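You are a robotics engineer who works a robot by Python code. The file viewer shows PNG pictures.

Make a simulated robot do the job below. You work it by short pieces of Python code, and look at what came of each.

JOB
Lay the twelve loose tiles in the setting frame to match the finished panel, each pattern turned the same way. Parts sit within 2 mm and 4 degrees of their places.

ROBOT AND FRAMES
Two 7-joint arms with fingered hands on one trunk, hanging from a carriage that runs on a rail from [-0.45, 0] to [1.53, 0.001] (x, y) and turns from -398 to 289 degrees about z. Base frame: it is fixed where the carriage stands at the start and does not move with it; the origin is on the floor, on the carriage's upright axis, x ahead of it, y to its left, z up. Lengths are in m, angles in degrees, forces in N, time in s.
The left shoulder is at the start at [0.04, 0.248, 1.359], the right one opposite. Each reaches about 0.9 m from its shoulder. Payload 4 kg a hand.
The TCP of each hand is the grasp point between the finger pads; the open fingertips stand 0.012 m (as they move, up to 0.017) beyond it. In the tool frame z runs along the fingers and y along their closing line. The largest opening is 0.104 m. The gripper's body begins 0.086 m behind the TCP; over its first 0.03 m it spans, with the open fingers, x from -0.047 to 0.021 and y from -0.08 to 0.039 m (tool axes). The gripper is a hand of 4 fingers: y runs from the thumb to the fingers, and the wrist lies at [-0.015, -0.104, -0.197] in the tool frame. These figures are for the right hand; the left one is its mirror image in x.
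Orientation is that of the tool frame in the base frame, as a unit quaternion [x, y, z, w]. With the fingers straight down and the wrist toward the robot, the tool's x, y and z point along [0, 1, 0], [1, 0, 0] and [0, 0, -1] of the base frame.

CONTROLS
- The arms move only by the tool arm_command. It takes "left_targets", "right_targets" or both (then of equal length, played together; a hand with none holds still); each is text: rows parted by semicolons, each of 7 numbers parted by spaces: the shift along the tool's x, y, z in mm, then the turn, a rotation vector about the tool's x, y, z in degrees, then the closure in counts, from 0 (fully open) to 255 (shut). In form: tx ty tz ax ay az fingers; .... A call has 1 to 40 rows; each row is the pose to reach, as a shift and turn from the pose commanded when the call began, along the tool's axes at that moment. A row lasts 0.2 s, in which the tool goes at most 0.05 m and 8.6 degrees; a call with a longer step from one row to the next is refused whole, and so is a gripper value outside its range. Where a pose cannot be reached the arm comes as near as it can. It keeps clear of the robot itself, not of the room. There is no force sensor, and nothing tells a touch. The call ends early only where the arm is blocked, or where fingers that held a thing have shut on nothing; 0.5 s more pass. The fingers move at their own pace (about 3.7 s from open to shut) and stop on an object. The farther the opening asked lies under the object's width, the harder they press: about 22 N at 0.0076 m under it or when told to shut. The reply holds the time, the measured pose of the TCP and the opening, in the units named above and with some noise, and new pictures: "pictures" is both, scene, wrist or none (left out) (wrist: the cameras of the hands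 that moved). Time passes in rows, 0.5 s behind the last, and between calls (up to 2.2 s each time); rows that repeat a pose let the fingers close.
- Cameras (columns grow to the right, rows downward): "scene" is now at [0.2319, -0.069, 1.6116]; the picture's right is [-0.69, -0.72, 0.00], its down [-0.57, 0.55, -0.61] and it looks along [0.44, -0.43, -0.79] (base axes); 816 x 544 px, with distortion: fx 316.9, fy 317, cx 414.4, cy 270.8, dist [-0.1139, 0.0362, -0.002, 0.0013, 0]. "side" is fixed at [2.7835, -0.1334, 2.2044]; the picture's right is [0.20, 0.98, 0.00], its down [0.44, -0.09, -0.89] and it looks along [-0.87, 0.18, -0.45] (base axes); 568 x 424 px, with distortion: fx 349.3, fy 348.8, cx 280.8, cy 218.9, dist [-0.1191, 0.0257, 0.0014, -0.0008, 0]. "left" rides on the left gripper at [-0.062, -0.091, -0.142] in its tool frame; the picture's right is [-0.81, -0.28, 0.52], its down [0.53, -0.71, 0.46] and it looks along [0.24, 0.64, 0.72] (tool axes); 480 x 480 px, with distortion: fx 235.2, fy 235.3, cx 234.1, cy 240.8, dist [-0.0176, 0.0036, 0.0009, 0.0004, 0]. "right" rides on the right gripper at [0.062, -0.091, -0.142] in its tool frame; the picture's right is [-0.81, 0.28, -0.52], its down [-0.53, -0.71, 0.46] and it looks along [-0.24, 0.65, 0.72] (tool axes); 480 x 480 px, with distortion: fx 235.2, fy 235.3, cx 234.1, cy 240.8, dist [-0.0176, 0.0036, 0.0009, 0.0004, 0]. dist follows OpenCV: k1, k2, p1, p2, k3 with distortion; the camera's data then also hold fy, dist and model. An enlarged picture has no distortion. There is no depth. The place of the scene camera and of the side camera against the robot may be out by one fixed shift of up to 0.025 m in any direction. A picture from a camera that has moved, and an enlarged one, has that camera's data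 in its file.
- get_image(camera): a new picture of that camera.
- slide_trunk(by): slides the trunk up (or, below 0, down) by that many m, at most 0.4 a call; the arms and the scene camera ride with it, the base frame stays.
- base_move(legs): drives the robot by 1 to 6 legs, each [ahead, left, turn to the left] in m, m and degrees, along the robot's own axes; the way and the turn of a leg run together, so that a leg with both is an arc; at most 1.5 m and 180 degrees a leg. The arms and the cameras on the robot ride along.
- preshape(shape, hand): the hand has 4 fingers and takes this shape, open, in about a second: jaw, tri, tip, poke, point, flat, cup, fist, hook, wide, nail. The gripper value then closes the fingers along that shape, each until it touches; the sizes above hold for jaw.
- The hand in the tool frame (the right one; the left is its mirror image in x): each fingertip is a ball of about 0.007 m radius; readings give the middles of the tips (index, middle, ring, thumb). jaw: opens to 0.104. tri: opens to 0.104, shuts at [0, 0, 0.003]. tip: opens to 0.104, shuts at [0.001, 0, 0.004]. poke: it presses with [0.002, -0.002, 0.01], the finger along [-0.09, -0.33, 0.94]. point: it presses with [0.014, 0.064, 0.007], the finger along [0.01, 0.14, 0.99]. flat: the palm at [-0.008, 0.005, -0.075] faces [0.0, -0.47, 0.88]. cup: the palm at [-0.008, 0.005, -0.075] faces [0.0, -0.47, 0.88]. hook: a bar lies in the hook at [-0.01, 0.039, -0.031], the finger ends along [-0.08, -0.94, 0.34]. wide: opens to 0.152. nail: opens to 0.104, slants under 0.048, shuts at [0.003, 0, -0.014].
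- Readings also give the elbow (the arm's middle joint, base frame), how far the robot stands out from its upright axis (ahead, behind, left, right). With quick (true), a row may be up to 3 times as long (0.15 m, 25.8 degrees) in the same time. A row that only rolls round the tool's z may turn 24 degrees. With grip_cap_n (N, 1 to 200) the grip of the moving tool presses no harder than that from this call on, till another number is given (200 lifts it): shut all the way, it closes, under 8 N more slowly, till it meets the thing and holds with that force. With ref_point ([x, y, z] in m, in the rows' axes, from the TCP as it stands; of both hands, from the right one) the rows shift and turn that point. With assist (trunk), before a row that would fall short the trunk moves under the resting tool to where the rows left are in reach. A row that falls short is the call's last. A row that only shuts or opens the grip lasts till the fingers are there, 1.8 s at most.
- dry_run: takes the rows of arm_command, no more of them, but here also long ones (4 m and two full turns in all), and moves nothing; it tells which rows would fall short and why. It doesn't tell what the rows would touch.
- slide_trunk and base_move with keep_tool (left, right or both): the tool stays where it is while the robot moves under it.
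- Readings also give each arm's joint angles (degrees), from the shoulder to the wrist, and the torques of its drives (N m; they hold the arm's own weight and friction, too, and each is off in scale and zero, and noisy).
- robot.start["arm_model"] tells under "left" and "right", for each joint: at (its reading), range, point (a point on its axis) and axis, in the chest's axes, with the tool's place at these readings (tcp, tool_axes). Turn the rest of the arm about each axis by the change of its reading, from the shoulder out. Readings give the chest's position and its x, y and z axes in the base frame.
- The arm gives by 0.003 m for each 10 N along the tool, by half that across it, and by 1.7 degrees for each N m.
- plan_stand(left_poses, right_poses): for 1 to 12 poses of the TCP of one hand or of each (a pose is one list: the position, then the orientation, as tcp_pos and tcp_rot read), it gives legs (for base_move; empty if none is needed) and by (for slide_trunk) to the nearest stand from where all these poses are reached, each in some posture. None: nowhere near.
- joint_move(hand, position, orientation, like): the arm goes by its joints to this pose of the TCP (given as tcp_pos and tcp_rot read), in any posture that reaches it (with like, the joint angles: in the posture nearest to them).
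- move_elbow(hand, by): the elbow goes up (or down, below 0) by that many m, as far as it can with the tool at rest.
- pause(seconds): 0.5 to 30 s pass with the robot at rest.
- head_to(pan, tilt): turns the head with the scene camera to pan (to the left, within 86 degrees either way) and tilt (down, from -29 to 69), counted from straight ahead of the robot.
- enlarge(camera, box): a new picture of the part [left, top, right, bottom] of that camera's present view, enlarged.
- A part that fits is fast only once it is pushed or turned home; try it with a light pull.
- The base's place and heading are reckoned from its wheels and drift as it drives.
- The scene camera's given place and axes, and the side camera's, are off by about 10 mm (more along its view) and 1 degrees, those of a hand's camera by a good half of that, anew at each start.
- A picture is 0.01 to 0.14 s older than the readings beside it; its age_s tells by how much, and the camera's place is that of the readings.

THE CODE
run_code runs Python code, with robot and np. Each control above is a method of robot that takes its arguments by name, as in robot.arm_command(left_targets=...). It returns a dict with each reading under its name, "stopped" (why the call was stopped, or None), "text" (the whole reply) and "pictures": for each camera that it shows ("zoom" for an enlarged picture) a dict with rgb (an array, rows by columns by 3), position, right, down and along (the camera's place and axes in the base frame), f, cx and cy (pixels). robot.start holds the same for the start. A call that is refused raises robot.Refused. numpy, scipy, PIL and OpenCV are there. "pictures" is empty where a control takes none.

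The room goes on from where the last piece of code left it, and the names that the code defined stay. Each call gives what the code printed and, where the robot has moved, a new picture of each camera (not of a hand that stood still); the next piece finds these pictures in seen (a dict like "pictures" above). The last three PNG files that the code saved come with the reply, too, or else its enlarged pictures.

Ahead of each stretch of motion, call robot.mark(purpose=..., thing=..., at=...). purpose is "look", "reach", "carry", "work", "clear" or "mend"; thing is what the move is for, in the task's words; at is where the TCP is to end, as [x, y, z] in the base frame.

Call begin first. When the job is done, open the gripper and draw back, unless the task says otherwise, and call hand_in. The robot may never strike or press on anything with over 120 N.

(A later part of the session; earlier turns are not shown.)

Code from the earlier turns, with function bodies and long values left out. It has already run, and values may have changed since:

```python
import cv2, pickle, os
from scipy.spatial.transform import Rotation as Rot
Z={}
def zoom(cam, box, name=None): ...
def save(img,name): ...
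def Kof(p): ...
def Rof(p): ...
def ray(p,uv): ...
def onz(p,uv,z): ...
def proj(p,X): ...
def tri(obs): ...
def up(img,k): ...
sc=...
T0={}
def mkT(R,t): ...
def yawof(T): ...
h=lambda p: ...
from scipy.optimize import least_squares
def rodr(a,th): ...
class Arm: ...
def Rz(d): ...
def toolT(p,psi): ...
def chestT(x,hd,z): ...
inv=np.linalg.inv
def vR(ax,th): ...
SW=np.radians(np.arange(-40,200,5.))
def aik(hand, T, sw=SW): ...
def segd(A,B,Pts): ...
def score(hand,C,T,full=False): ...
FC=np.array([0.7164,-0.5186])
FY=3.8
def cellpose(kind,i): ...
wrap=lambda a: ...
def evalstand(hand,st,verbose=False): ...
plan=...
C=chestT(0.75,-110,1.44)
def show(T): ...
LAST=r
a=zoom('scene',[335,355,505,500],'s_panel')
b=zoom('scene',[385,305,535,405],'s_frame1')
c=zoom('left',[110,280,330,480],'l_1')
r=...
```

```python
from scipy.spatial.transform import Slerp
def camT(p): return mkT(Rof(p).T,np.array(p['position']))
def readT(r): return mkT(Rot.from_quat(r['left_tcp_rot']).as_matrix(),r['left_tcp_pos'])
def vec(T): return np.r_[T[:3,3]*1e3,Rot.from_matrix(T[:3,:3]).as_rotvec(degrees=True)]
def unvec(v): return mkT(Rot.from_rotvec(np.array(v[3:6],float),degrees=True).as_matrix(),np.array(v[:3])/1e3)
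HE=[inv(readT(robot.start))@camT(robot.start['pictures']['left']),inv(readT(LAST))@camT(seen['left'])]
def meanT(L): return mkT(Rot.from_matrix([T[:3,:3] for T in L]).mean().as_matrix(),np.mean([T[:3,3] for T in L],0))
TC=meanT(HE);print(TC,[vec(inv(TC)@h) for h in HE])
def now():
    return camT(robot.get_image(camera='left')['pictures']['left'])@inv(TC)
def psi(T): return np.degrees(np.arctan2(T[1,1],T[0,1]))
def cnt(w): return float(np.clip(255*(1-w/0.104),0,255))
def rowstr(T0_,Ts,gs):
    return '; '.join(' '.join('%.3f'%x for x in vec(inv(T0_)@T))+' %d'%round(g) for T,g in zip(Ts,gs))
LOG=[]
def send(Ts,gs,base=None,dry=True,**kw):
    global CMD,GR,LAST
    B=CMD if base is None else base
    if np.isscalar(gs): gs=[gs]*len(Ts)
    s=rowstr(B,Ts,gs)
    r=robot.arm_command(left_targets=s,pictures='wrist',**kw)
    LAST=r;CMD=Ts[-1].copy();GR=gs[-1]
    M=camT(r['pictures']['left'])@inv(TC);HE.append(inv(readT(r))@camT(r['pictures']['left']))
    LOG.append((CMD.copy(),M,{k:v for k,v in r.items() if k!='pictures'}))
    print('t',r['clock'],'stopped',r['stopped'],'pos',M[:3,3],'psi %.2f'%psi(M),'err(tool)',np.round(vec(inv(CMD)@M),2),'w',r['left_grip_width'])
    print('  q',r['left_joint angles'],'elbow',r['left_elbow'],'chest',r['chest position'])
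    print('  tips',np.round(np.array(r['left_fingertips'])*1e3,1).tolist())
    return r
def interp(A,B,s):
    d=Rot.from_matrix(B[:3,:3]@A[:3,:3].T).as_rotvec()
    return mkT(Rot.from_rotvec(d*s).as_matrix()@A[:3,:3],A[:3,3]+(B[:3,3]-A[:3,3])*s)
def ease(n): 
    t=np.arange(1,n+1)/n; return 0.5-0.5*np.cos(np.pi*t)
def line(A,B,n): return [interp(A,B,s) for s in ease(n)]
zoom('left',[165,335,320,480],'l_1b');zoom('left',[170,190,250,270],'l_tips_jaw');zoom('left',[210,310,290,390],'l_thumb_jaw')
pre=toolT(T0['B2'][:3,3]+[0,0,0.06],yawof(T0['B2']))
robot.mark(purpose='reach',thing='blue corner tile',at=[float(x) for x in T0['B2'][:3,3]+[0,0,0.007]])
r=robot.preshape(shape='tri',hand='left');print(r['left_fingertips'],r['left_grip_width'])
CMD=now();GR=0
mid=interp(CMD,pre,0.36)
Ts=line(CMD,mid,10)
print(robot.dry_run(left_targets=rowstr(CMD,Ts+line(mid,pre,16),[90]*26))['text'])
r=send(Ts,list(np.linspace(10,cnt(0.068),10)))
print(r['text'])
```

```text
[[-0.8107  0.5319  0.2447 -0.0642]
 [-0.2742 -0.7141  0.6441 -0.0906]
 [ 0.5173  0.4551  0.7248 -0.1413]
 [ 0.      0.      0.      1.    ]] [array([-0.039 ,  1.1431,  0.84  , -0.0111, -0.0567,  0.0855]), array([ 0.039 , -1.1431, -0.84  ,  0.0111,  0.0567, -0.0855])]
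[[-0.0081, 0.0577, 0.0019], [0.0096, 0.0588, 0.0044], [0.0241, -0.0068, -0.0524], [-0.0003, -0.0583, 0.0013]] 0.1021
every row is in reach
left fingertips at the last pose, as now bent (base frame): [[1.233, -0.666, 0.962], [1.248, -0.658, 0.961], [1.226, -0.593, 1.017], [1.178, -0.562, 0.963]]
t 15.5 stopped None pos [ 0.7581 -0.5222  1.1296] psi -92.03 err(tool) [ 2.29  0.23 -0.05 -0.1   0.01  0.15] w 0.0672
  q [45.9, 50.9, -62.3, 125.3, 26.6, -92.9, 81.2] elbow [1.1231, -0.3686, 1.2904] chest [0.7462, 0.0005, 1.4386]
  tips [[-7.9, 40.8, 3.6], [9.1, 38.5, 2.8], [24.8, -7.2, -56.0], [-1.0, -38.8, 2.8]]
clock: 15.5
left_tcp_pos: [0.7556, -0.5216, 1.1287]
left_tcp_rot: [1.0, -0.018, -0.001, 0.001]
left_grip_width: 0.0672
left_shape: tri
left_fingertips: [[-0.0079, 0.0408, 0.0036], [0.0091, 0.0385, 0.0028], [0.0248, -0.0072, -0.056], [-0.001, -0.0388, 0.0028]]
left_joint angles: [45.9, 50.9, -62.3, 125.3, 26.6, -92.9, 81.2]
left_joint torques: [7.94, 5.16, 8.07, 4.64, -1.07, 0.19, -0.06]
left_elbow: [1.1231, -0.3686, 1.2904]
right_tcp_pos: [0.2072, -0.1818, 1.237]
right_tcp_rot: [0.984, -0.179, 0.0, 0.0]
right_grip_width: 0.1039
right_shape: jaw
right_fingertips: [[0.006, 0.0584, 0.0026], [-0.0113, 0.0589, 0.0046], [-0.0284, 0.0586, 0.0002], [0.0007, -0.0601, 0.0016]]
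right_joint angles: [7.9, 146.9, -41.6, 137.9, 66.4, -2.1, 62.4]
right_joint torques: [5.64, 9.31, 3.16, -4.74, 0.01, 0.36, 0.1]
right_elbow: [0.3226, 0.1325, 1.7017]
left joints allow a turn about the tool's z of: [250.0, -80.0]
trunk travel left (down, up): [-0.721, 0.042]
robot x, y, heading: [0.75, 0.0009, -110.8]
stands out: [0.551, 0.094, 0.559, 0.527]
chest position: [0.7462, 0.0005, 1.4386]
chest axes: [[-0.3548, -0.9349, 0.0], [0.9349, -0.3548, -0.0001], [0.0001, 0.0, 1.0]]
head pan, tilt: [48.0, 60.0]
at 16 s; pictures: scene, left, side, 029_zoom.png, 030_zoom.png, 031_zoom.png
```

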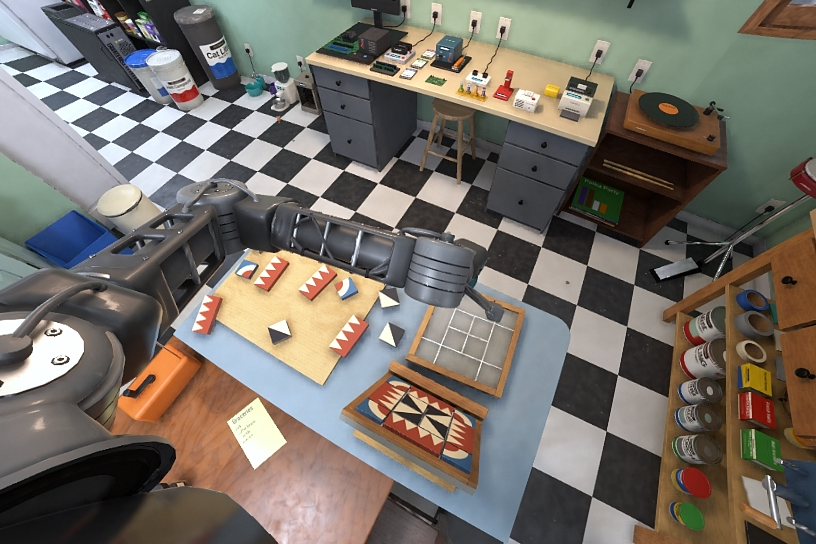

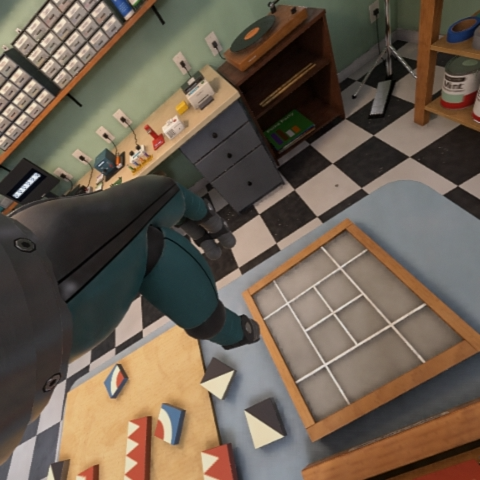

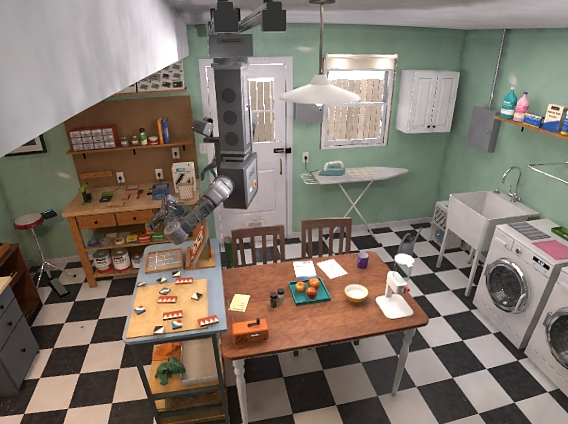

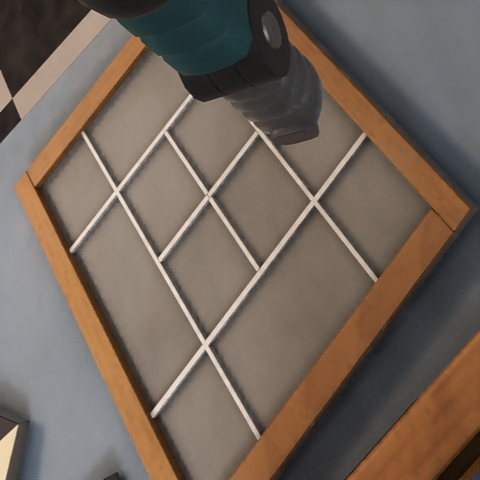

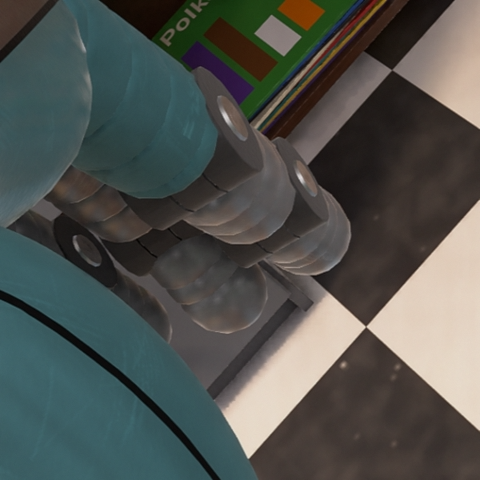

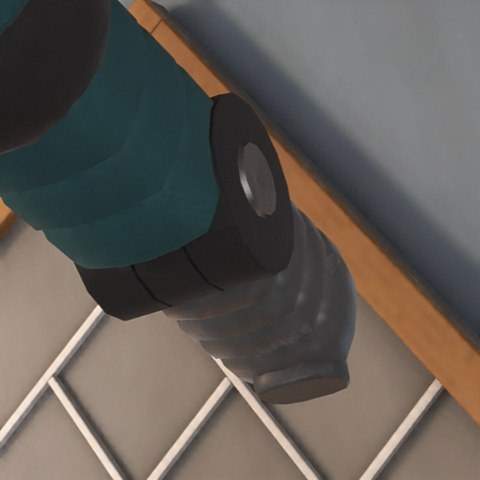

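```python
from scipy.ndimage import map_coordinates, gaussian_filter1d
TC[:3,3]=[-0.062,-0.091,-0.142]
SH=dict(s=0.049,L=0.1032,t=0.016,r1=0.45,r2=0.8,th=0.6,p=0.054,w=0.003,hr=0.004,ri=0.1065,ro=0.1215,hm=0.008,tb=0.010)
OBJ={k:v.copy() for k,v in T0.items()}
OBJ['F']=mkT(Rz(FY),[*FC,0.897])   # origin: centre of the bed's top
CR,RE,BL,BK,WH,WO,GY=range(7)
def model(kind,S,n=10):
    # rows: point(3), tangent(3), class of left face, class of right face (-1 any), need-normal(3), tag
    out=[];u=(np.arange(n)+.5)/n*0.8+0.1
    def seg(a,b,cl,cr=-1,nn=(0,0,0),tag=0,uu=u):
        a=np.array(a,float);b=np.array(b,float);d=(b-a)/np.linalg.norm(b-a)
        out.append(np.c_[a+uu[:,None]*(b-a),np.tile(np.r_[d,cl,cr,nn,tag],(len(uu),1))])
    h=S['s']/2;u4=np.array([.2,.4,.6,.8]);u2=np.array([.35,.65])
    if kind in 'KBR':
        g=S['L']/2 if kind=='R' else h
        c=np.array([[-g,-h,0],[g,-h,0],[g,h,0],[-g,h,0]])
        if kind=='K':
            for i,cl in enumerate((BK,CR,CR,BK)): seg(c[i],c[(i+1)%4],cl)
            seg(c[1],c[3],BK,CR,tag=1)
        if kind=='B':
            r1,r2=S['r1']*S['s'],S['r2']*S['s'];X=np.array([1,0,0.]);Y=np.array([0,1,0.])
            seg(c[0],c[0]+r1*X,RE,uu=u4);seg(c[0]+r1*X,c[0]+r2*X,CR,uu=u4);seg(c[0]+r2*X,c[1],BL,uu=u2)
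            seg(c[1],c[2],BL);seg(c[2],c[3],BL)
            seg(c[3],c[0]+r2*Y,BL,uu=u2);seg(c[0]+r2*Y,c[0]+r1*Y,CR,uu=u4);seg(c[0]+r1*Y,c[0],RE,uu=u4)
            for r_,cl,cr,m in ((r1,RE,CR,10),(r2,CR,BL,16)):
                a=((np.arange(m)+.5)/m*0.86+0.07)*np.pi/2
                out.append(np.c_[c[0]+r_*np.c_[np.cos(a),np.sin(a),0*a],-np.sin(a),np.cos(a),0*a,np.tile([cl,cr,0,0,0,1],(m,1))])
        if kind=='R':
            seg(c[1],c[2],RE);seg(c[2],c[3],RE,uu=np.linspace(.06,.94,16));seg(c[3],c[0],RE)
            for i in range(4):
                a=c[0]+[i*g/2,0,0];b=a+[g/2,0,0];t=a+[g/4,S['th']*S['s'],0]
                seg(a,b,CR,uu=u4);seg(b,t,CR,RE,tag=1,uu=np.linspace(.2,.8,5));seg(t,a,CR,RE,tag=1,uu=np.linspace(.2,.8,5))
        for i in range(4):
            d=c[(i+1)%4]-c[i];d=d/np.linalg.norm(d)
            seg(c[i]-[0,0,S['t']],c[(i+1)%4]-[0,0,S['t']],-1,-1,nn=(d[1],-d[0],0),tag=2)
        return np.vstack(out)
    p,w=S['p'],S['w']/2;z=S['hr'];ri,ro=S['ri'],S['ro'];u6=np.linspace(.2,.8,6)
    for y0,xs in ((p,[(-2*p,-p),(-p,0),(0,p),(p,2*p)]),(0,[(0,p)])):
        for x0,x1 in xs:
            seg((x0,y0-w,z),(x1,y0-w,z),WH,GY,nn=(0,1,0),tag=3,uu=u6);seg((x1,y0+w,z),(x0,y0+w,z),WH,GY,nn=(0,-1,0),tag=3,uu=u6)
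    uu=np.linspace(.05,.95,20)
    seg((ro,ro,S['hm']),(-ro,ro,S['hm']),WO,-1,nn=(0,-1,0),tag=4,uu=uu);seg((-ri,ri,S['hm']),(ri,ri,S['hm']),WO,-1,nn=(0,1,0),tag=4,uu=uu)
    M=np.vstack(out);A=[]
    for k in range(4):
        R=rodr([0,0,1],k*np.pi/2);N=M.copy()
        for j in (0,3,8): N[:,j:j+3]=M[:,j:j+3]@R.T
        A.append(N)
    return np.vstack(A)
def isclass(c,k):
    r,g,b=c[...,0]+1,c[...,1]+1,c[...,2]+1
    T=[(r>120)&(g>0.74*r)&(b>0.5*r)&(b<0.97*r),(g<0.58*r)&(b<0.55*r)&(r>60)&(b>0.6*g),(b>1.25*r)&(b>1.08*g)&(b>45),(np.maximum(np.maximum(r,g),b)<115)&(r>0.7*b)&(b>0.65*r),
       (r>130)&(b>0.8*r)&(b<1.15*r),(g>0.48*r)&(g<0.8*r)&(b<0.55*r)&(r>80),(b>0.7*r)&(b<1.15*r)&(r>40)]
    o=k<0
    for i,t in enumerate(T): o=o|((k==i)&t)
    return o
DC={'left':np.zeros(6),'scene':np.zeros(6),'side':np.zeros(6)}
def camC(p): return camT(p)@unvec(DC[p['cam']])@unvec(p.get('dv',np.zeros(6)))
def pj(p,C,X):
    c=(np.atleast_2d(X)-C[:3,3])@C[:3,:3]
    return c[:,:2]/c[:,2:]*p['f']+[p['cx'],p['cy']]
def tf(T,X): return np.asarray(X)@T[:3,:3].T+T[:3,3]
def findedges(p,name,T,rng=6,C=None,tags=(0,1,3,4)):
    C=camC(p) if C is None else C
    M=model(name[0],SH);X=tf(T,M[:,:3]);uv=pj(p,C,X);t=pj(p,C,X+1e-4*M[:,3:6]@T[:3,:3].T)-uv;t/=np.linalg.norm(t,axis=1,keepdims=True)
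    nl=np.c_[t[:,1],-t[:,0]]
    v=C[:3,3]-X;v/=np.linalg.norm(v,axis=1,keepdims=True)
    dn=((M[:,8:11]@T[:3,:3].T)*v).sum(1)
    ok=np.isin(M[:,11],tags)&((np.abs(M[:,8:11]).sum(1)==0)|(dn>np.where(M[:,11]==2,0.2,-0.02)))
    H_,W_=p['rgb'].shape[:2];ok&=(uv[:,0]>8)&(uv[:,0]<W_-8)&(uv[:,1]>8)&(uv[:,1]<H_-8)
    if 'f32' not in p: p['f32']=p['rgb'].astype(np.float32)
    st=0.5;s=np.arange(-rng-4,rng+4.01,st)
    G=uv[:,None,None]+s[None,:,None,None]*nl[:,None,None]+np.arange(-2,2.1,1)[None,None,:,None]*t[:,None,None]
    pr=np.stack([map_coordinates(p['f32'][...,c],[G[...,1],G[...,0]],order=1,mode='nearest').mean(-1) for c in range(3)],-1)
    gr=np.linalg.norm(gaussian_filter1d(pr,1.6,axis=1,order=1),axis=-1)/st
    k=6;cl=isclass(np.roll(pr,-k,1),M[:,6:7]);cr=isclass(np.roll(pr,k,1),M[:,7:8])
    pk=(gr>=np.roll(gr,1,1))&(gr>np.roll(gr,-1,1))&cl&cr&(np.abs(s)<=rng)&(gr>5)
    scv=np.where(pk,np.minimum(gr,25)*np.exp(-0.5*(s/rng)**2),0);i=scv.argmax(1);ok&=scv.max(1)>0
    a=np.arange(len(M));i=np.clip(i,1,len(s)-2);g0,g1,g2=gr[a,i-1],gr[a,i],gr[a,i+1]
    d=s[i]+st*np.clip(0.5*(g0-g2)/np.minimum(g0-2*g1+g2,-1e-6),-1,1)
    return dict(idx=a[ok],uv=(uv+d[:,None]*nl)[ok],n=nl[ok],w=np.clip(g1[ok]/25,0.3,1),name=name,p=p)
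def eres(E,T,C=None,M=None):
    M=model(E['name'][0],SH) if M is None else M
    C=camC(E['p']) if C is None else C
    return ((pj(E['p'],C,tf(T,M[E['idx'],:3]))-E['uv'])*E['n']).sum(1)*E['w']
def tmpl(kind,res):
    S=SH;h=S['s']/2;g=S['L']/2 if kind=='R' else (S['ro'] if kind=='F' else h)
    if kind=='F': h=g
    x,y=np.meshgrid(np.arange(-g+res/2,g,res),np.arange(-h+res/2,h,res));x=x.ravel();y=y.ravel()
    if kind=='K': c=np.where(x+y<0,BK,CR)
    if kind=='B': r=np.hypot(x+h,y+h)/S['s'];c=np.where(r<S['r1'],RE,np.where(r<S['r2'],CR,BL))
    if kind=='R': c=np.where((y+h)/(S['th']*S['s'])<1-np.abs(((x+g)/(g/2))%1-.5)*2,CR,RE)
    if kind=='F':
        m=np.maximum(abs(x),abs(y));c=np.where(m>S['ri'],WO,GY);k=m>S['ri']-0.012;x,y,c=x[k],y[k],c[k]
    return np.c_[x,y,0*x],c
def coarse(p,name,T,span=0.02,yaws=(0,)):
    C=camC(p);P,c=tmpl(name[0],0.003 if name=='F' else 0.002);img=p['rgb'].astype(np.float32)
    maps=np.array([cv2.GaussianBlur(isclass(img,np.array(k)).astype(np.float32),(0,0),1.5) for k in range(7)])
    best=(-1,None);H_,W_=img.shape[:2];cen=np.zeros(3)
    for sp,stp,ys in ((span,span/8,yaws),(span/8,span/32,(-1.5,0,1.5))):
        c0=cen.copy()
        for yw in ys:
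            Q=tf(T,P@Rz(c0[2]+yw).T)
            for dx in np.arange(-sp,sp+1e-9,stp):
                for dy in np.arange(-sp,sp+1e-9,stp):
                    uv=np.round(pj(p,C,Q+T[:3,:2]@[c0[0]+dx,c0[1]+dy])).astype(int)
                    k=(uv[:,0]>=0)&(uv[:,0]<W_)&(uv[:,1]>=0)&(uv[:,1]<H_)
                    s_=maps[c[k],uv[k,1],uv[k,0]].sum()/len(c)
                    if s_>best[0]: cen=c0+[dx,dy,yw];best=(s_,cen)
    return T@mkT(Rz(cen[2]),[cen[0],cen[1],0]),best[0]
def fit(ps,name,T,sig=(20,20,20,3,3,10),rngs=(8,5,3),Tp=None):
    Tp=T.copy() if Tp is None else Tp;M=model(name[0],SH);x=vec(inv(Tp)@T);Cs=[camC(p) for p in ps]
    for rg in rngs:
        Es=[findedges(p,name,Tp@unvec(x),rg) for p in ps]
        f=lambda x:np.concatenate([eres(E,Tp@unvec(x),C,M) for E,C in zip(Es,Cs)]+[np.tile(x/np.array(sig)/3,9)])
        o=least_squares(f,x,loss='cauchy',f_scale=max(0.5,rg/5));x=o.x
    T=Tp@unvec(x)
    for E in Es:
        r=eres(E,T);k=np.abs(r/E['w'])<1.2
        for kk in ('idx','uv','n','w'): E[kk]=E[kk][k]
        E['rms']=float(np.sqrt(np.mean(r[k]**2))) if k.any() else 9;E['T']=T
    sd=np.sqrt(np.diag(inv(o.jac.T@o.jac+1e-9*np.eye(6))))*0.5
    return T,Es,sd
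def draw(E,T=None,size=None,C=None):
    p=E['p'];im=p['rgb'].copy();T=E['T'] if T is None else T
    M=model(E['name'][0],SH)
    for q in pj(p,camC(p) if C is None else C,tf(T,M[:,:3])):
        if np.abs(q).max()<3000: cv2.circle(im,(int(round(q[0])),int(round(q[1]))),1,(255,0,255),-1)
    for q in E['uv']: cv2.circle(im,(int(round(q[0])),int(round(q[1]))),2,(0,255,0),-1)
    return im
def sheet(ims,h=300,cols=4,name='a.png'):
    ims=[cv2.resize(i,(int(i.shape[1]*h/i.shape[0]),h),interpolation=cv2.INTER_AREA if i.shape[0]>h else cv2.INTER_CUBIC) for i in ims]
    rows=[np.hstack(ims[i:i+cols]) for i in range(0,len(ims),cols)];W_=max(r.shape[1] for r in rows)
    save(np.vstack([np.pad(r,((0,0),(0,W_-r.shape[1]),(0,0))) for r in rows]),name)
def snapX(cam,X,full=None):
    full=robot.get_image(camera=cam)['pictures'][cam] if full is None else full
    C=camT(full)@unvec(DC[cam]);q=dict(full);q['position']=C[:3,3];q['right'],q['down'],q['along']=C[:3,:3].T
    if (((X-C[:3,3])@C[:3,2])<0.03).any(): return None
    uv=proj(q,X);H_,W_=full['rgb'].shape[:2];lo=np.maximum(uv.min(0),0);hi=np.minimum(uv.max(0),[W_,H_])
    if (hi-lo<12).any(): return None
    c=(lo+hi)/2;k=max((hi-lo)[0]/W_,(hi-lo)[1]/H_,1/6);hw=np.array([W_,H_])*k/2;c=np.clip(c,hw,np.array([W_,H_])-hw)
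    p=zoom(cam,[*np.maximum(c-hw,0),*np.minimum(c+hw,[W_,H_])]);p['cam']=cam;p['t']=LAST['clock'];return p
def snap(cam,name,T=None,m=0.015,full=None):
    T=OBJ[name] if T is None else T
    h=(SH['ro'] if name=='F' else SH['s']/2)+m;g=SH['L']/2+m if name[0]=='R' else h
    return snapX(cam,tf(T,np.array([[-g,-h,0],[g,-h,0],[g,h,0],[-g,h,0]])),full)
for k in Z:
    Z[k]['cam']={'s':'scene','d':'side','l':'left','r':'right'}[k[0]];Z[k]['t']=12.1 if k in('s_panel','s_frame1') or k[0]=='l' else 0
todo=[(n,snap('left',n,m=0.02)) for n in ('F','K3','K4','B3','B2','R3')]+[(n,snap('scene',n,m=0.025)) for n in ('F','K4','R4','K2','R3','R2','R1','B3','B1')]
todo+=[('F',Z['l_1b']),('B4',Z['l_1']),('F',Z['s_frame'])]
OBS=[];ims=[]
for n,p in todo:
    T,s_=coarse(p,n,OBJ[n],0.028);T,Es,sd_=fit([p],n,T,sig=(20,20,1,1,1,10));E=Es[0];OBS.append(E);ims.append(draw(E))
    print(n,p['cam'],p['t'],'f',p['f'],'%.2f'%s_,len(E['idx']),'rms %.2f'%E['rms'],np.round((T[:3,3]-OBJ[n][:3,3])*1e3,1),'dyaw %.1f'%wrap(yawof(T)-yawof(OBJ[n])))
sheet([ims[i] for i in (0,1,2,3,5,15)],h=400,cols=3);sheet([ims[i] for i in (6,7,12,17)],h=400,cols=2,name='b.png')
```

```text
F left 15.5 f 405.8 0.53 8 rms 0.68 [ 5.2 14.4  0. ] dyaw -1.5
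K3 left 15.5 f 1251.9 0.97 31 rms 0.44 [-15.6 -19.1  -2.3] dyaw 0.0
K4 left 15.5 f 1305.5 0.99 3 rms 0.65 [-12.  -23.8   0.2] dyaw 0.0
B3 left 15.5 f 1369.5 0.92 26 rms 0.58 [-22.9 -21.8  -0.8] dyaw 1.5
B2 left 15.5 f 1373.8 0.87 9 rms 0.80 [-22.6 -15.    0.2] dyaw 1.5
R3 left 15.5 f 1366.7 0.73 11 rms 0.68 [-25.7 -21.5  -0.4] dyaw 1.5
F scene 15.5 f 1126.6 0.82 103 rms 0.53 [10.1 -6.3 -0. ] dyaw 0.0
K4 scene 15.5 f 1834.4 0.99 38 rms 0.66 [11.4 -2.5  0. ] dyaw 0.0
R4 scene 15.5 f 1806.6 0.95 35 rms 0.53 [11.2 -3.4  0. ] dyaw 0.0
K2 scene 15.5 f 1746.0 0.98 42 rms 0.49 [13.3 -4.   0. ] dyaw -0.0
R3 scene 15.5 f 1822.4 0.95 55 rms 0.53 [11.8 -3.7  0.1] dyaw 0.0
R2 scene 15.5 f 1758.8 0.95 52 rms 0.69 [12.5 -3.7  0.1] dyaw 0.0
R1 scene 15.5 f 1643.2 0.95 44 rms 0.74 [13.5 -4.7  0.6] dyaw 0.0
B3 scene 15.5 f 1846.8 0.96 30 rms 0.65 [ 8.8 -2.4 -0. ] dyaw -1.5
B1 scene 15.5 f 1720.9 0.91 6 rms 1.11 [17.7 -4.9  0.1] dyaw 0.0
F left 12.1 f 718.6 0.51 14 rms 0.42 [-17.6 -24.8   0. ] dyaw 0.0
B4 left 12.1 f 505.4 0.89 46 rms 0.51 [-25.5 -18.4  -6.2] dyaw -1.5
F scene 0 f 1698.9 0.87 4 rms 0.15 [ 5.4 -2.3  0. ] dyaw 0.0
at 16 s; pictures: a.png, b.png
```

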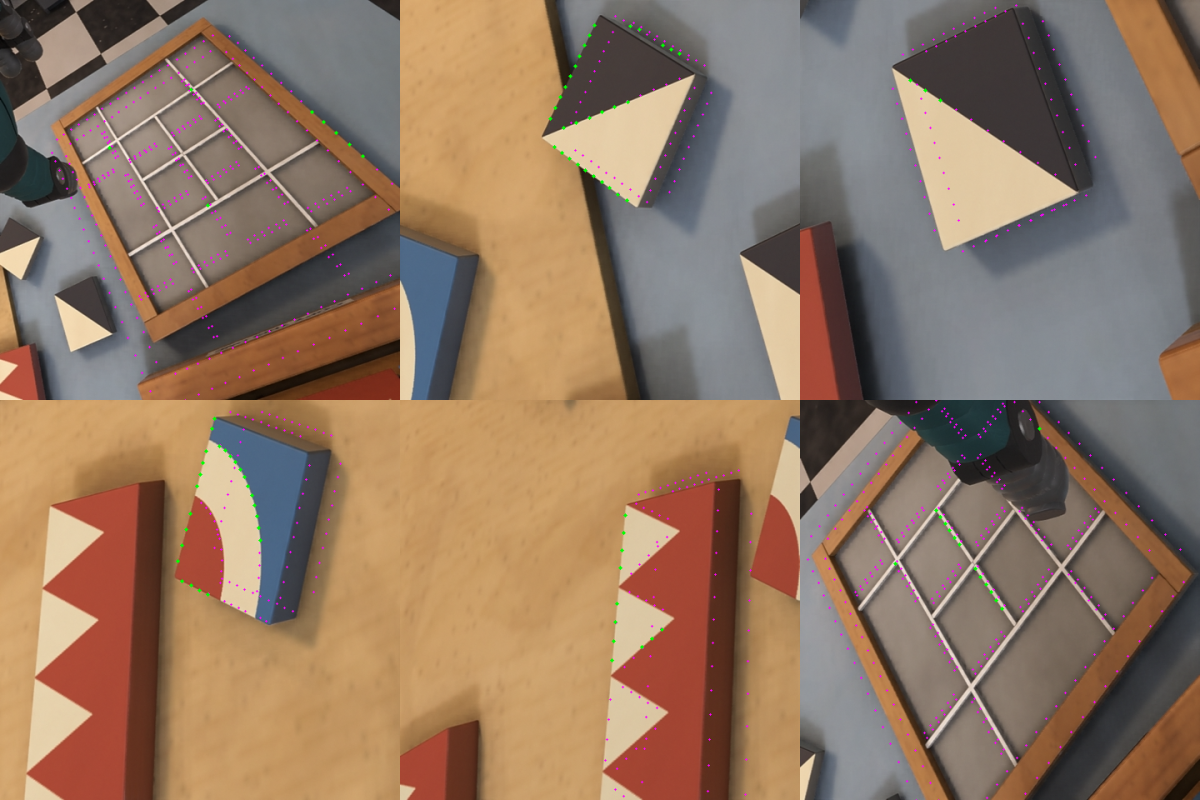

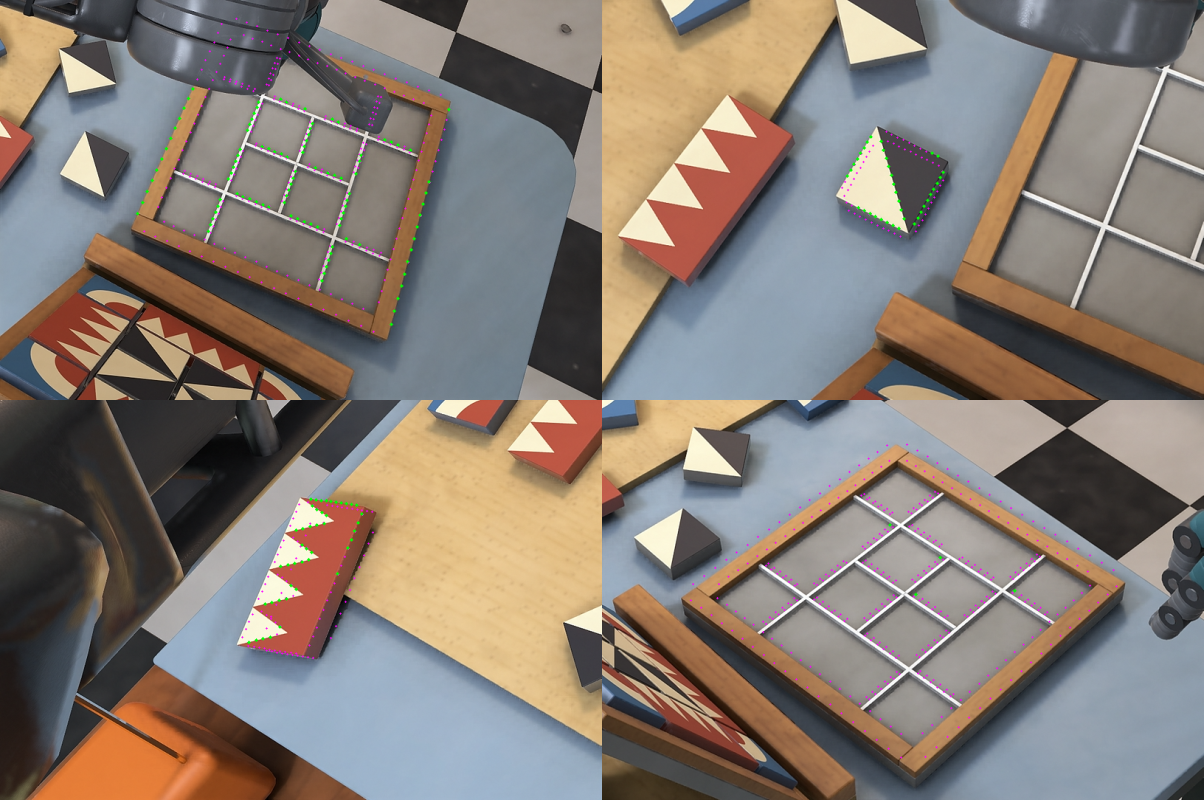

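```python
def gn(f,x0,sig,c=1.0,it=8,xp=None,eps=1e-3,full=False):
    # f -> data residuals (px); gaussian prior sig about xp; cauchy weights
    x=np.array(x0,float);xp=np.zeros(len(x)) if xp is None else xp;Pm=np.diag(1/np.array(sig,float)**2)
    for k in range(it):
        r=f(x);J=np.array([(f(x+eps*e)-r)/eps for e in np.eye(len(x))]).T
        w=1/(1+(r/c)**2);H=J.T@(J*w[:,None])+Pm
        dx=-np.linalg.solve(H,J.T@(w*r)+Pm@(x-xp));x+=dx
        if np.abs(dx).max()<2e-3: break
    return x,np.sqrt(np.diag(inv(H)))
def fit(ps,name,T,sig=(20,20,20,3,3,10),rngs=(8,5,3),Tp=None,tags=(0,1,3,4)):
    Tp=T.copy() if Tp is None else Tp;M=model(name[0],SH);x=vec(inv(Tp)@T);Cs=[camC(p) for p in ps]
    for rg in rngs:
        Es=[findedges(p,name,Tp@unvec(x),rg,tags=tags) for p in ps]
        x,sd=gn(lambda x:np.concatenate([eres(E,Tp@unvec(x),C,M) for E,C in zip(Es,Cs)]),x,sig,c=max(0.6,rg/4))
    T=Tp@unvec(x)
    for E in Es:
        r=eres(E,T);k=np.abs(r/E['w'])<1.5
        for kk in ('idx','uv','n','w'): E[kk]=E[kk][k]
        E['rms']=float(np.sqrt(np.mean(r[k]**2))) if k.any() else 9;E['T']=T
    return T,Es,sd
pts=[(todo[0][1],np.array([(172,229),(267,174),(191,88),(122,142),(183,155)])*1.2,[(1,1),(-1,1),(-1,-1),(1,-1),(0,0)]),
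(Z['l_1b'],[(118,192),(206,345),(315,202),(210,196)],[(1,-1),(1,1),(-1,1),(0,0)]),
(Z['s_frame1'],[(303,208),(517,297),(444,152),(345,114),(548,193)],[(1,1),(-1,1),(0,0),(1,0),(-1,0)]),
(Z['s_frame'],[(405,169),(277,265),(417,364),(544,258),(410,263)],[(1,-1),(1,1),(-1,1),(-1,-1),(0,0)])]
def f(x):
    T=mkT(Rz(FY+x[3]),np.array([*FC,0.9])+x[:3]/1e3);o=[]
    for p,uv,g in pts:
        C=camT(p)@unvec(x[5:11] if p['cam']=='left' else x[11:17])
        o.append((pj(p,C,tf(T,np.c_[np.array(g)*(0.054+x[4]/1e3),np.zeros(len(g))]))-uv).ravel())
    return np.concatenate(o)
x,s_=gn(f,np.zeros(17),[50,50,50,5,5]+[4,4,4,.5,.5,.5]+[8,8,12,1,1,1],c=100,it=20)
print(x,s_,np.round(f(x),1))
```

```text
[ -0.5228 -13.8295 -27.3599   0.482   -0.1862   0.2489   2.7809  -7.49    -0.6343   0.3204  -0.2568   2.4595   5.9749  21.1181  -0.2765   0.5938  -0.4884] [2.2609 2.1757 3.8345 0.1648 0.1601 3.1065 3.2167 3.2714 0.2607 0.3007 0.1898 5.3128 4.7379 4.7261 0.2846 0.3264 0.19  ] [ 0.4  0.7  0.5 -1.8  2.9  2.3 -4.9 -1.3  0.7 -0.2  0.8  0.2  0.7 -0.9 -1.1  0.4 -0.5  0.9  1.9  0.4 -0.5 -0.5  0.3  0.6 -2.4 -2.4  0.5  1.6 -0.1 -0.6  0.5
  1.   0.1  0.9 -1.  -0.1  0.7 -1. ]
at 16 s; pictures: none, as the robot has not moved
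```

```python
DC['left']=x[5:11].copy();DC['scene']=x[11:17].copy();SH['p']=0.0538
Fn=mkT(Rz(FY+x[3]),np.array([*FC,0.9-SH['hr']])+x[:3]/1e3)
sh=Fn@inv(mkT(Rz(FY),[*FC,0.9027-SH['hr']]))
TILT={'B4','K3','R1'}
for k in T0:
    OBJ[k]=sh@T0[k]
    if k not in TILT: OBJ[k][:3,:3]=Rz(yawof(OBJ[k]))
OBJ['F']=Fn
todo=[(n,snap('left',n,m=0.012)) for n in ('F','K3','K4','B3','B2','R3')]
for sx,sy in ((1,1),(1,-1),(-1,1),(-1,-1)):
    todo.append(('F',snapX('left',tf(Fn,np.array([[0,0,0],[sx,0,0],[sx,sy,0],[0,sy,0]])*0.125))))
todo+=[(n,snap('scene',n,m=0.005)) for n in ('F','K4','R4','K2','R3','R2','R1','B3','B1')]
todo+=[('F',Z['l_1b']),('B4',Z['l_1']),('F',Z['s_frame']),('F',Z['s_frame1'])]+[(k,Z[sc[k][0]]) for k in sc]
OBS=[];ims=[]
for n,p in todo:
    T=OBJ[n];s_=0
    if n!='F': T,s_=coarse(p,n,T,0.016)
    T,Es,sd_=fit([p],n,T,sig=(20,20,5,1,1,10));E=Es[0];E['obj']=n;OBS.append(E);ims.append(draw(E))
    print(n,p['cam'],p['t'],'f',p['f'],'%.2f'%s_,len(E['idx']),'rms %.2f'%E['rms'],np.round((T[:3,3]-OBJ[n][:3,3])*1e3,1),'dyaw %.1f'%wrap(yawof(T)-yawof(OBJ[n])))
sheet([ims[i] for i in (0,6,2,3,5,19)],h=480,cols=3);sheet([ims[i] for i in (10,21)],h=544,cols=1,name='b.png')
```

```text
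F left 15.5 f 456.2 0.00 228 rms 0.09 [-0.  -0.3  3.5] dyaw 0.1
K3 left 15.5 f 1390.9 0.99 49 rms 0.11 [-2.5  0.4 11. ] dyaw -0.5
K4 left 15.5 f 1379.4 1.00 49 rms 0.42 [-0.4 -0.3  9.3] dyaw -1.0
B3 left 15.5 f 1373.8 0.97 35 rms 0.67 [ 0.1 -0.3  5.6] dyaw -2.0
B2 left 15.5 f 1378.0 0.91 37 rms 0.58 [19.8 -7.3 -2.3] dyaw -3.1
R3 left 15.5 f 1366.7 0.81 58 rms 0.48 [ 1.4 -1.5  9.3] dyaw -0.4
F left 15.5 f 843.3 0.00 85 rms 0.19 [-0.1 -0.1  3.4] dyaw 0.1
F left 15.5 f 1163.8 0.00 69 rms 0.10 [-0.1 -0.1  3.3] dyaw 0.0
F left 15.5 f 754.1 0.00 93 rms 0.26 [-0.  -0.1  3.3] dyaw 0.0
F left 15.5 f 996.9 0.00 80 rms 0.10 [-0.1 -0.2  3.3] dyaw 0.1
F scene 15.5 f 1339.1 0.00 165 rms 0.14 [0.7 2.9 7.3] dyaw -0.1
K4 scene 15.5 f 1836.2 0.99 50 rms 0.26 [2.1 3.2 9.3] dyaw -1.1
R4 scene 15.5 f 1811.8 0.95 83 rms 0.60 [4.5 1.5 3.2] dyaw -1.2
K2 scene 15.5 f 1746.0 0.98 50 rms 0.33 [4.  0.4 5. ] dyaw -0.5
R3 scene 15.5 f 1820.1 0.95 88 rms 0.56 [3.7 0.2 3.6] dyaw -0.7
R2 scene 15.5 f 1757.7 0.95 91 rms 0.53 [ 4.7 -0.8  2.4] dyaw -0.8
R1 scene 15.5 f 1642.3 0.95 92 rms 0.50 [ 4.3 -1.3  3.2] dyaw -0.5
B3 scene 15.5 f 1846.8 0.96 39 rms 0.62 [-0.7  2.5  4.6] dyaw -2.2
B1 scene 15.5 f 1718.9 0.91 39 rms 0.19 [ 4.7 -1.1  3.1] dyaw -0.9
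F left 12.1 f 718.6 0.00 154 rms 0.16 [-2.5  0.8  6. ] dyaw 0.1
B4 left 12.1 f 505.4 0.89 47 rms 0.77 [ 3.4 -7.1  2. ] dyaw 0.5
F scene 0 f 1698.9 0.00 200 rms 0.13 [-1.   1.7  1.6] dyaw -0.2
F scene 12.1 f 1633.5 0.00 132 rms 0.17 [0.7 2.9 7.5] dyaw -0.1
K1 scene 0 f 1676.5 0.93 50 rms 0.14 [-6.4 -0.2  0.3] dyaw -1.3
B1 scene 0 f 1676.5 0.86 44 rms 0.77 [-7.5  0.5  2.5] dyaw -0.6
R1 scene 0 f 1676.5 0.92 90 rms 0.32 [-2.1 -2.4 -3.2] dyaw -0.1
R2 scene 0 f 1676.5 0.92 89 rms 0.31 [-1.3 -1.5 -2.1] dyaw -0.5
R3 scene 0 f 1676.5 0.93 92 rms 0.35 [-2.7  0.5  0.3] dyaw -0.5
R4 scene 0 f 1676.5 0.93 91 rms 0.40 [-0.7  1.5  0.5] dyaw -1.4
B2 scene 0 f 1676.5 0.84 40 rms 0.19 [-3.8  0.   0.7] dyaw -1.2
B3 scene 0 f 1676.5 0.93 42 rms 0.73 [-3.7  1.   0.7] dyaw -1.8
K2 scene 0 f 1676.5 0.95 50 rms 0.16 [-1.5 -0.3 -1.1] dyaw -0.5
B4 scene 0 f 1734.4 0.94 41 rms 0.59 [-2.1 -3.9  0.3] dyaw 0.5
K3 scene 0 f 1734.4 0.97 50 rms 0.24 [-6.   3.5  5.2] dyaw -0.5
K4 scene 0 f 1734.4 0.98 50 rms 0.14 [-0.4  1.6  0.9] dyaw -1.3
at 16 s; pictures: a.png, b.png
```

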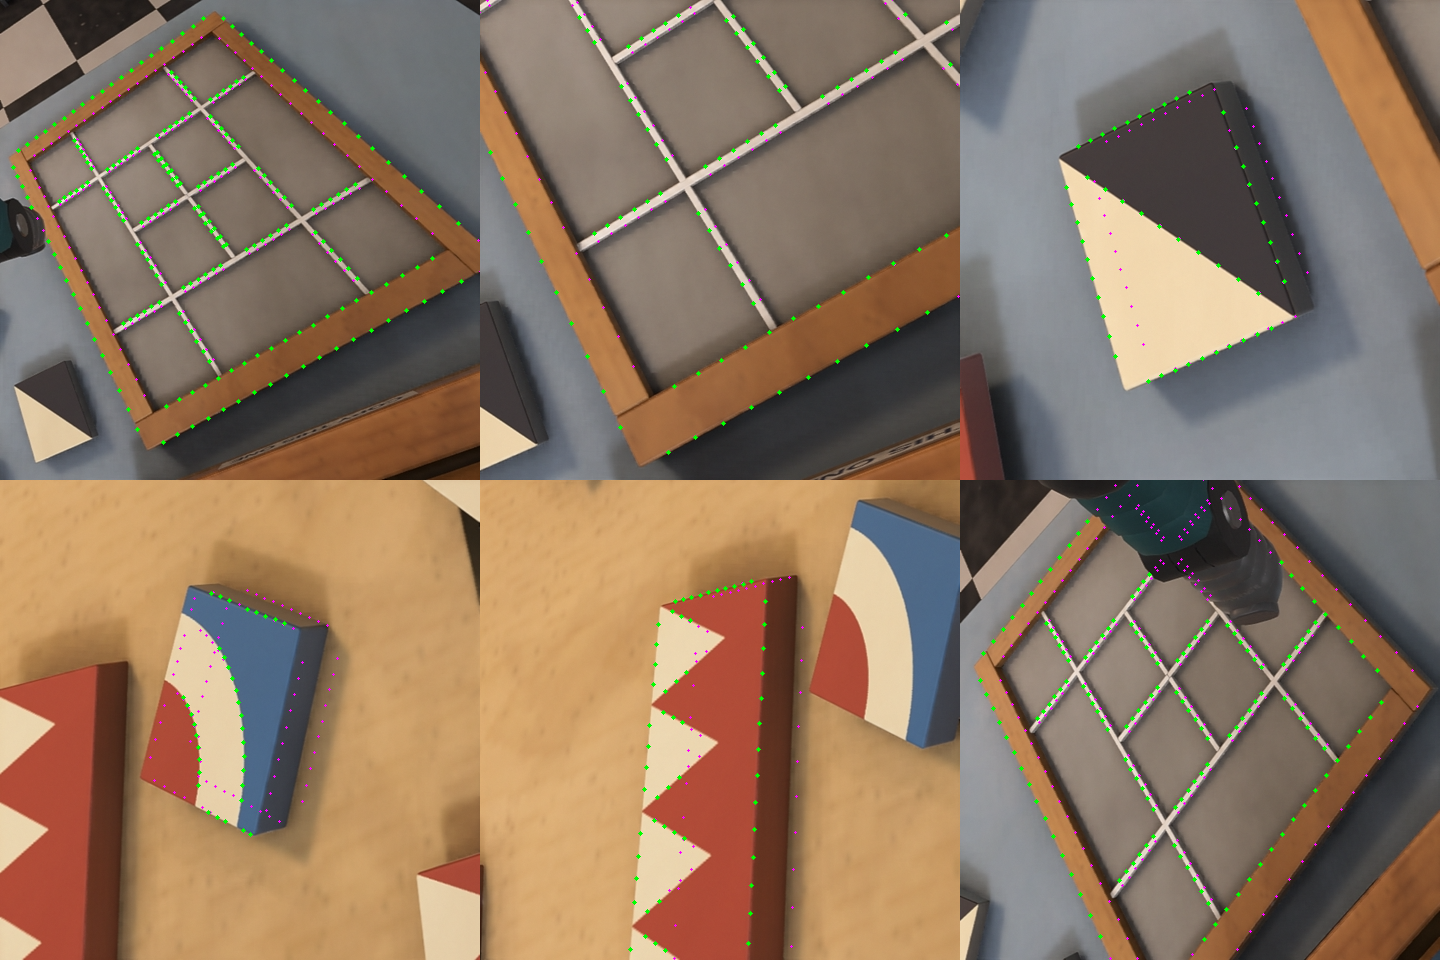

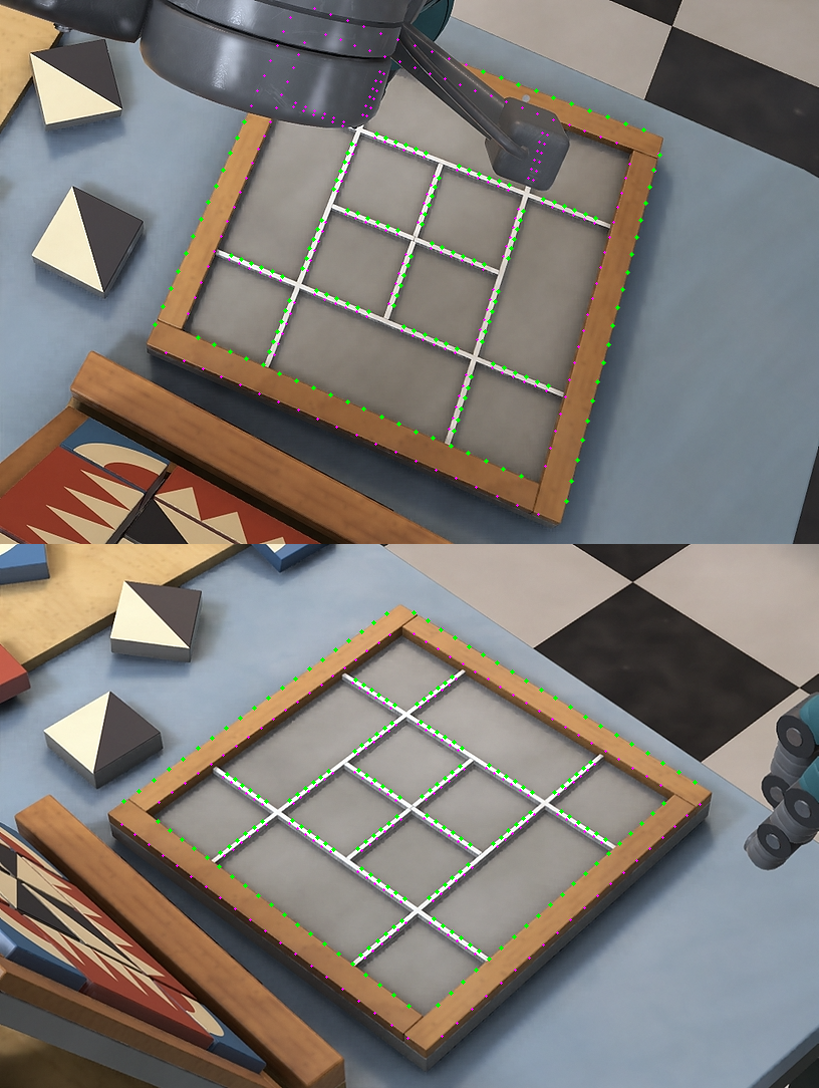

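```python
DV={}
SHS=dict(s=1e-3,L=1e-3,t=1e-3,r1=.02,r2=.02,th=.02,p=1e-3,w=1e-3,ri=1e-3,ro=1e-3,hm=1e-3)
def objT(E,O=None):
    T=(OBJ if O is None else O)[E['obj']]
    return E['tool']@T if 'tool' in E else T
def bundle(obs,it=5,shape=tuple(SHS),vs=(0.4,0.1),verbose=True,extra=None):
    global SH
    obs=[E for E in obs if len(E['idx'])>=8]
    blocks={};n=0
    def add(k,m):
        nonlocal n
        if k not in blocks: blocks[k]=slice(n,n+m);n+=m
    add('S',len(shape));add(('c','left'),6);add(('c','scene'),6)
    for E in obs:
        add(('o',E['obj']),6);k=(E['p']['cam'],E['p']['t']);add(('v',k),6);DV.setdefault(k,np.zeros(6))
    for _ in range(it):
        H=np.zeros((n,n));g=np.zeros(n);Ms={k:[model(k,SH)]+[model(k,{**SH,s:SH[s]+SHS[s]*1e-3}) for s in shape] for k in 'KBRF'};allr=[]
        for E in obs:
            p=E['p'];k=(p['cam'],p['t']);C=camT(p)@unvec(DC[k[0]])@unvec(DV[k]);T=objT(E);M=Ms[E['name'][0]]
            r=eres(E,T,C,M[0]);E['br']=np.sqrt(np.mean(r**2));allr.append(r)
            Js=[(eres(E,T,C,m)-r)/1e-3 for m in M[1:]]
            Jc=[(eres(E,T,C@U6[i],M[0])-r)/1e-3 for i in range(6)];Jo=[(eres(E,T@U6[i],C,M[0])-r)/1e-3 for i in range(6)]
            J=np.array(Js+Jc+Jc+Jo).T;ix=np.r_[blocks['S'],blocks['c',k[0]],blocks['v',k],blocks['o',E['obj']]]
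            w=1/(1+(r/0.6)**2)/0.7**2
            H[np.ix_(ix,ix)]+=J.T@(J*w[:,None]);g[ix]+=J.T@(w*r)
        for k,b in blocks.items():
            ix=np.r_[b]
            if k=='S': H[ix,ix]+=0.05;continue
            if k[0]=='c': s=np.array([4,4,6,.6,.6,.6] if k[1]=='left' else [12,12,18,1,1,1]);v=DC[k[1]]
            if k[0]=='v':
                v=DV[k[1]];s=np.repeat(vs if k[1][0]=='left' else ((12,0.7) if k[1][1]==0 else (0.3,0.03)),3)
            if k[0]=='o':
                H[ix,ix]+=1e-4
                if k[1] in TILT or '@' in k[1]: continue
                R=OBJ[k[1]][:3,:3];v=np.degrees([0,0,0,R[2,1],-R[2,0],0]);s=np.array([1e3,1e3,1e3,.1,.1,1e3])
            H[ix,ix]+=1/s**2;g[ix]+=v/s**2
        if extra: extra(H,g,blocks)
        dx=-np.linalg.solve(H,g)
        for k,b in blocks.items():
            if k=='S':
                for s,d in zip(shape,dx[b]): SH[s]+=SHS[s]*d
            elif k[0]=='c': DC[k[1]]=vec(unvec(DC[k[1]])@unvec(dx[b]))
            elif k[0]=='v': DV[k[1]]=vec(unvec(DV[k[1]])@unvec(dx[b]))
            else: OBJ[k[1]]=OBJ[k[1]]@unvec(dx[b])
    sd=np.sqrt(np.diag(inv(H)))
    for E in obs: E['p']['dv']=DV[E['p']['cam'],E['p']['t']]
    if verbose:
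        print('rms %.3f'%np.sqrt(np.mean(np.concatenate(allr)**2)),{k:round(float(v)*(1e3 if v<.3 else 1),3) for k,v in SH.items()})
        for c in ('left','scene'): print(c,np.round(DC[c],2),'+-',np.round(sd[blocks['c',c]],2))
        print('F',OBJ['F'][:3,3],'%.2f'%yawof(OBJ['F']),np.round(sd[blocks['o','F']],2))
    return blocks,sd
U6=[unvec(e*1e-3) for e in np.eye(6)]
OBS=[E for E in OBS if not(E['name']=='B2' and E['p']['cam']=='left')]
bundle(OBS,8)
def remeasure(obs,rngs=(5,3),tags=(0,1,3,4)):
    for E in obs:
        T,Es,_=fit([E['p']],E['name'],objT(E),sig=(2,2,2,1,1,1),rngs=rngs,tags=tags);E.update(Es[0])
for i in range(2):
    remeasure(OBS,(8,5,3),tags=(0,1,2,3,4));bundle(OBS,4)
for k,v in DV.items(): print(k,np.round(v,2))
for k in sorted(OBJ): print(k,OBJ[k][:3,3],'%.1f'%yawof(OBJ[k]),OBJ[k][:3,2])
print([(E['name'],len(E['idx']),round(float(E['br']),2)) for E in OBS])
a=zoom('left',[340,370,450,480])
sheet([a['rgb'][::-1,::-1],draw(OBS[3]),draw(OBS[2])],h=480,cols=3)
```

```text
rms 0.225 {'s': 50.329, 'L': 105.366, 't': 16.0, 'r1': 0.495, 'r2': 0.85, 'th': 0.64, 'p': 54.746, 'w': 2.996, 'hr': 4.0, 'ri': 108.27, 'ro': 123.597, 'hm': 7.922, 'tb': 10.0}
left [-1.02  0.32 -3.54 -0.31  0.49 -0.4 ] +- [3.41 3.45 4.98 0.17 0.18 0.24]
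scene [16.81 10.76 18.63  0.4   0.02 -0.22] +- [2.8  3.58 4.41 0.09 0.17 0.27]
F [ 0.7135 -0.5406  0.8643] 4.23 [3.8  4.38 5.67 0.07 0.07 0.31]
rms 0.262 {'s': 50.264, 'L': 105.361, 't': 15.799, 'r1': 0.5, 'r2': 0.854, 'th': 0.644, 'p': 54.742, 'w': 2.993, 'hr': 4.0, 'ri': 108.254, 'ro': 123.59, 'hm': 7.912, 'tb': 10.0}
left [-0.94  0.42 -3.78 -0.3   0.49 -0.41] +- [3.41 3.44 4.97 0.17 0.17 0.24]
scene [16.58 10.73 18.55  0.39  0.04 -0.24] +- [2.79 3.56 4.4  0.09 0.17 0.27]
F [ 0.7134 -0.5405  0.8645] 4.24 [3.8  4.36 5.67 0.07 0.07 0.31]
rms 0.269 {'s': 50.265, 'L': 105.354, 't': 15.347, 'r1': 0.5, 'r2': 0.854, 'th': 0.644, 'p': 54.742, 'w': 2.993, 'hr': 4.0, 'ri': 108.26, 'ro': 123.586, 'hm': 7.92, 'tb': 10.0}
left [-0.94  0.38 -3.72 -0.3   0.49 -0.41] +- [3.41 3.44 4.97 0.17 0.17 0.24]
scene [16.59 10.63 18.62  0.38  0.04 -0.24] +- [2.79 3.56 4.4  0.09 0.17 0.27]
F [ 0.7134 -0.5406  0.8645] 4.24 [3.8  4.36 5.67 0.07 0.07 0.31]
('left', 15.5) [-0.   -0.01  0.04  0.02  0.06 -0.08]
('scene', 15.5) [ 0.02  0.01  0.02  0.   -0.   -0.01]
('left', 12.1) [-0.01  0.02 -0.06 -0.03 -0.04  0.07]
('scene', 0) [ 3.29  7.57 -4.7   0.02  0.   -0.01]
('scene', 12.1) [-0.01 -0.   -0.02 -0.    0.    0.01]
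B1 [ 1.3716 -0.4185  0.8745] -80.5 [-0.0004 -0.0003  1.    ]
B2 [ 1.214  -0.6334  0.8756] -58.5 [0.0002 0.0004 1.    ]
B3 [ 1.0685 -0.5057  0.8744] 148.4 [0.0005 0.0001 1.    ]
B4 [ 0.9654 -0.6608  0.8701] 179.8 [-0.2541  0.0107  0.9671]
F [ 0.7134 -0.5406  0.8645] 4.2 [-0.0011  0.0005  1.    ]
K1 [ 1.3916 -0.5073  0.8778] -7.9 [-0.0001 -0.0001  1.    ]
K2 [ 1.1553 -0.3131  0.8745] -125.0 [ 0.     -0.0001  1.    ]
K3 [ 0.9477 -0.5372  0.8705] 42.7 [-0.1532 -0.0056  0.9882]
K4 [ 0.8905 -0.4502  0.8654] 0.1 [0.0009 0.0009 1.    ]
R1 [ 1.3731 -0.2509  0.8742] 108.5 [-0.0054  0.1534  0.9881]
R2 [ 1.2927 -0.4438  0.8742] 92.8 [-0.0006 -0.0013  1.    ]
R3 [ 1.1517 -0.4845  0.8743] 80.6 [ 0.0002 -0.0004  1.    ]
R4 [ 0.9853 -0.3935  0.8741] 85.4 [0.     0.0001 1.    ]
[('F', 228, 0.19), ('K3', 49, 0.17), ('K4', 50, 0.51), ('B3', 72, 0.53), ('R3', 78, 0.18), ('F', 85, 0.19), ('F', 69, 0.14), ('F', 93, 0.23), ('F', 80, 0.12), ('F', 165, 0.15), ('K4', 57, 0.28), ('R4', 102, 0.43), ('K2', 50, 0.3), ('R3', 92, 0.26), ('R2', 92, 0.18), ('R1', 96, 0.21), ('B3', 66, 0.25), ('B1', 79, 0.3), ('F', 154, 0.14), ('B4', 82, 0.16), ('F', 200, 0.12), ('F', 132, 0.17), ('K1', 56, 0.4), ('B1', 72, 0.45), ('R1', 101, 0.27), ('R2', 110, 0.52), ('R3', 93, 0.26), ('R4', 91, 0.14), ('B2', 65, 0.25), ('B3', 66, 0.25), ('K2', 60, 0.27), ('B4', 80, 0.3), ('K3', 52, 0.31), ('K4', 55, 0.31)]
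at 16 s; pictures: a.png
```

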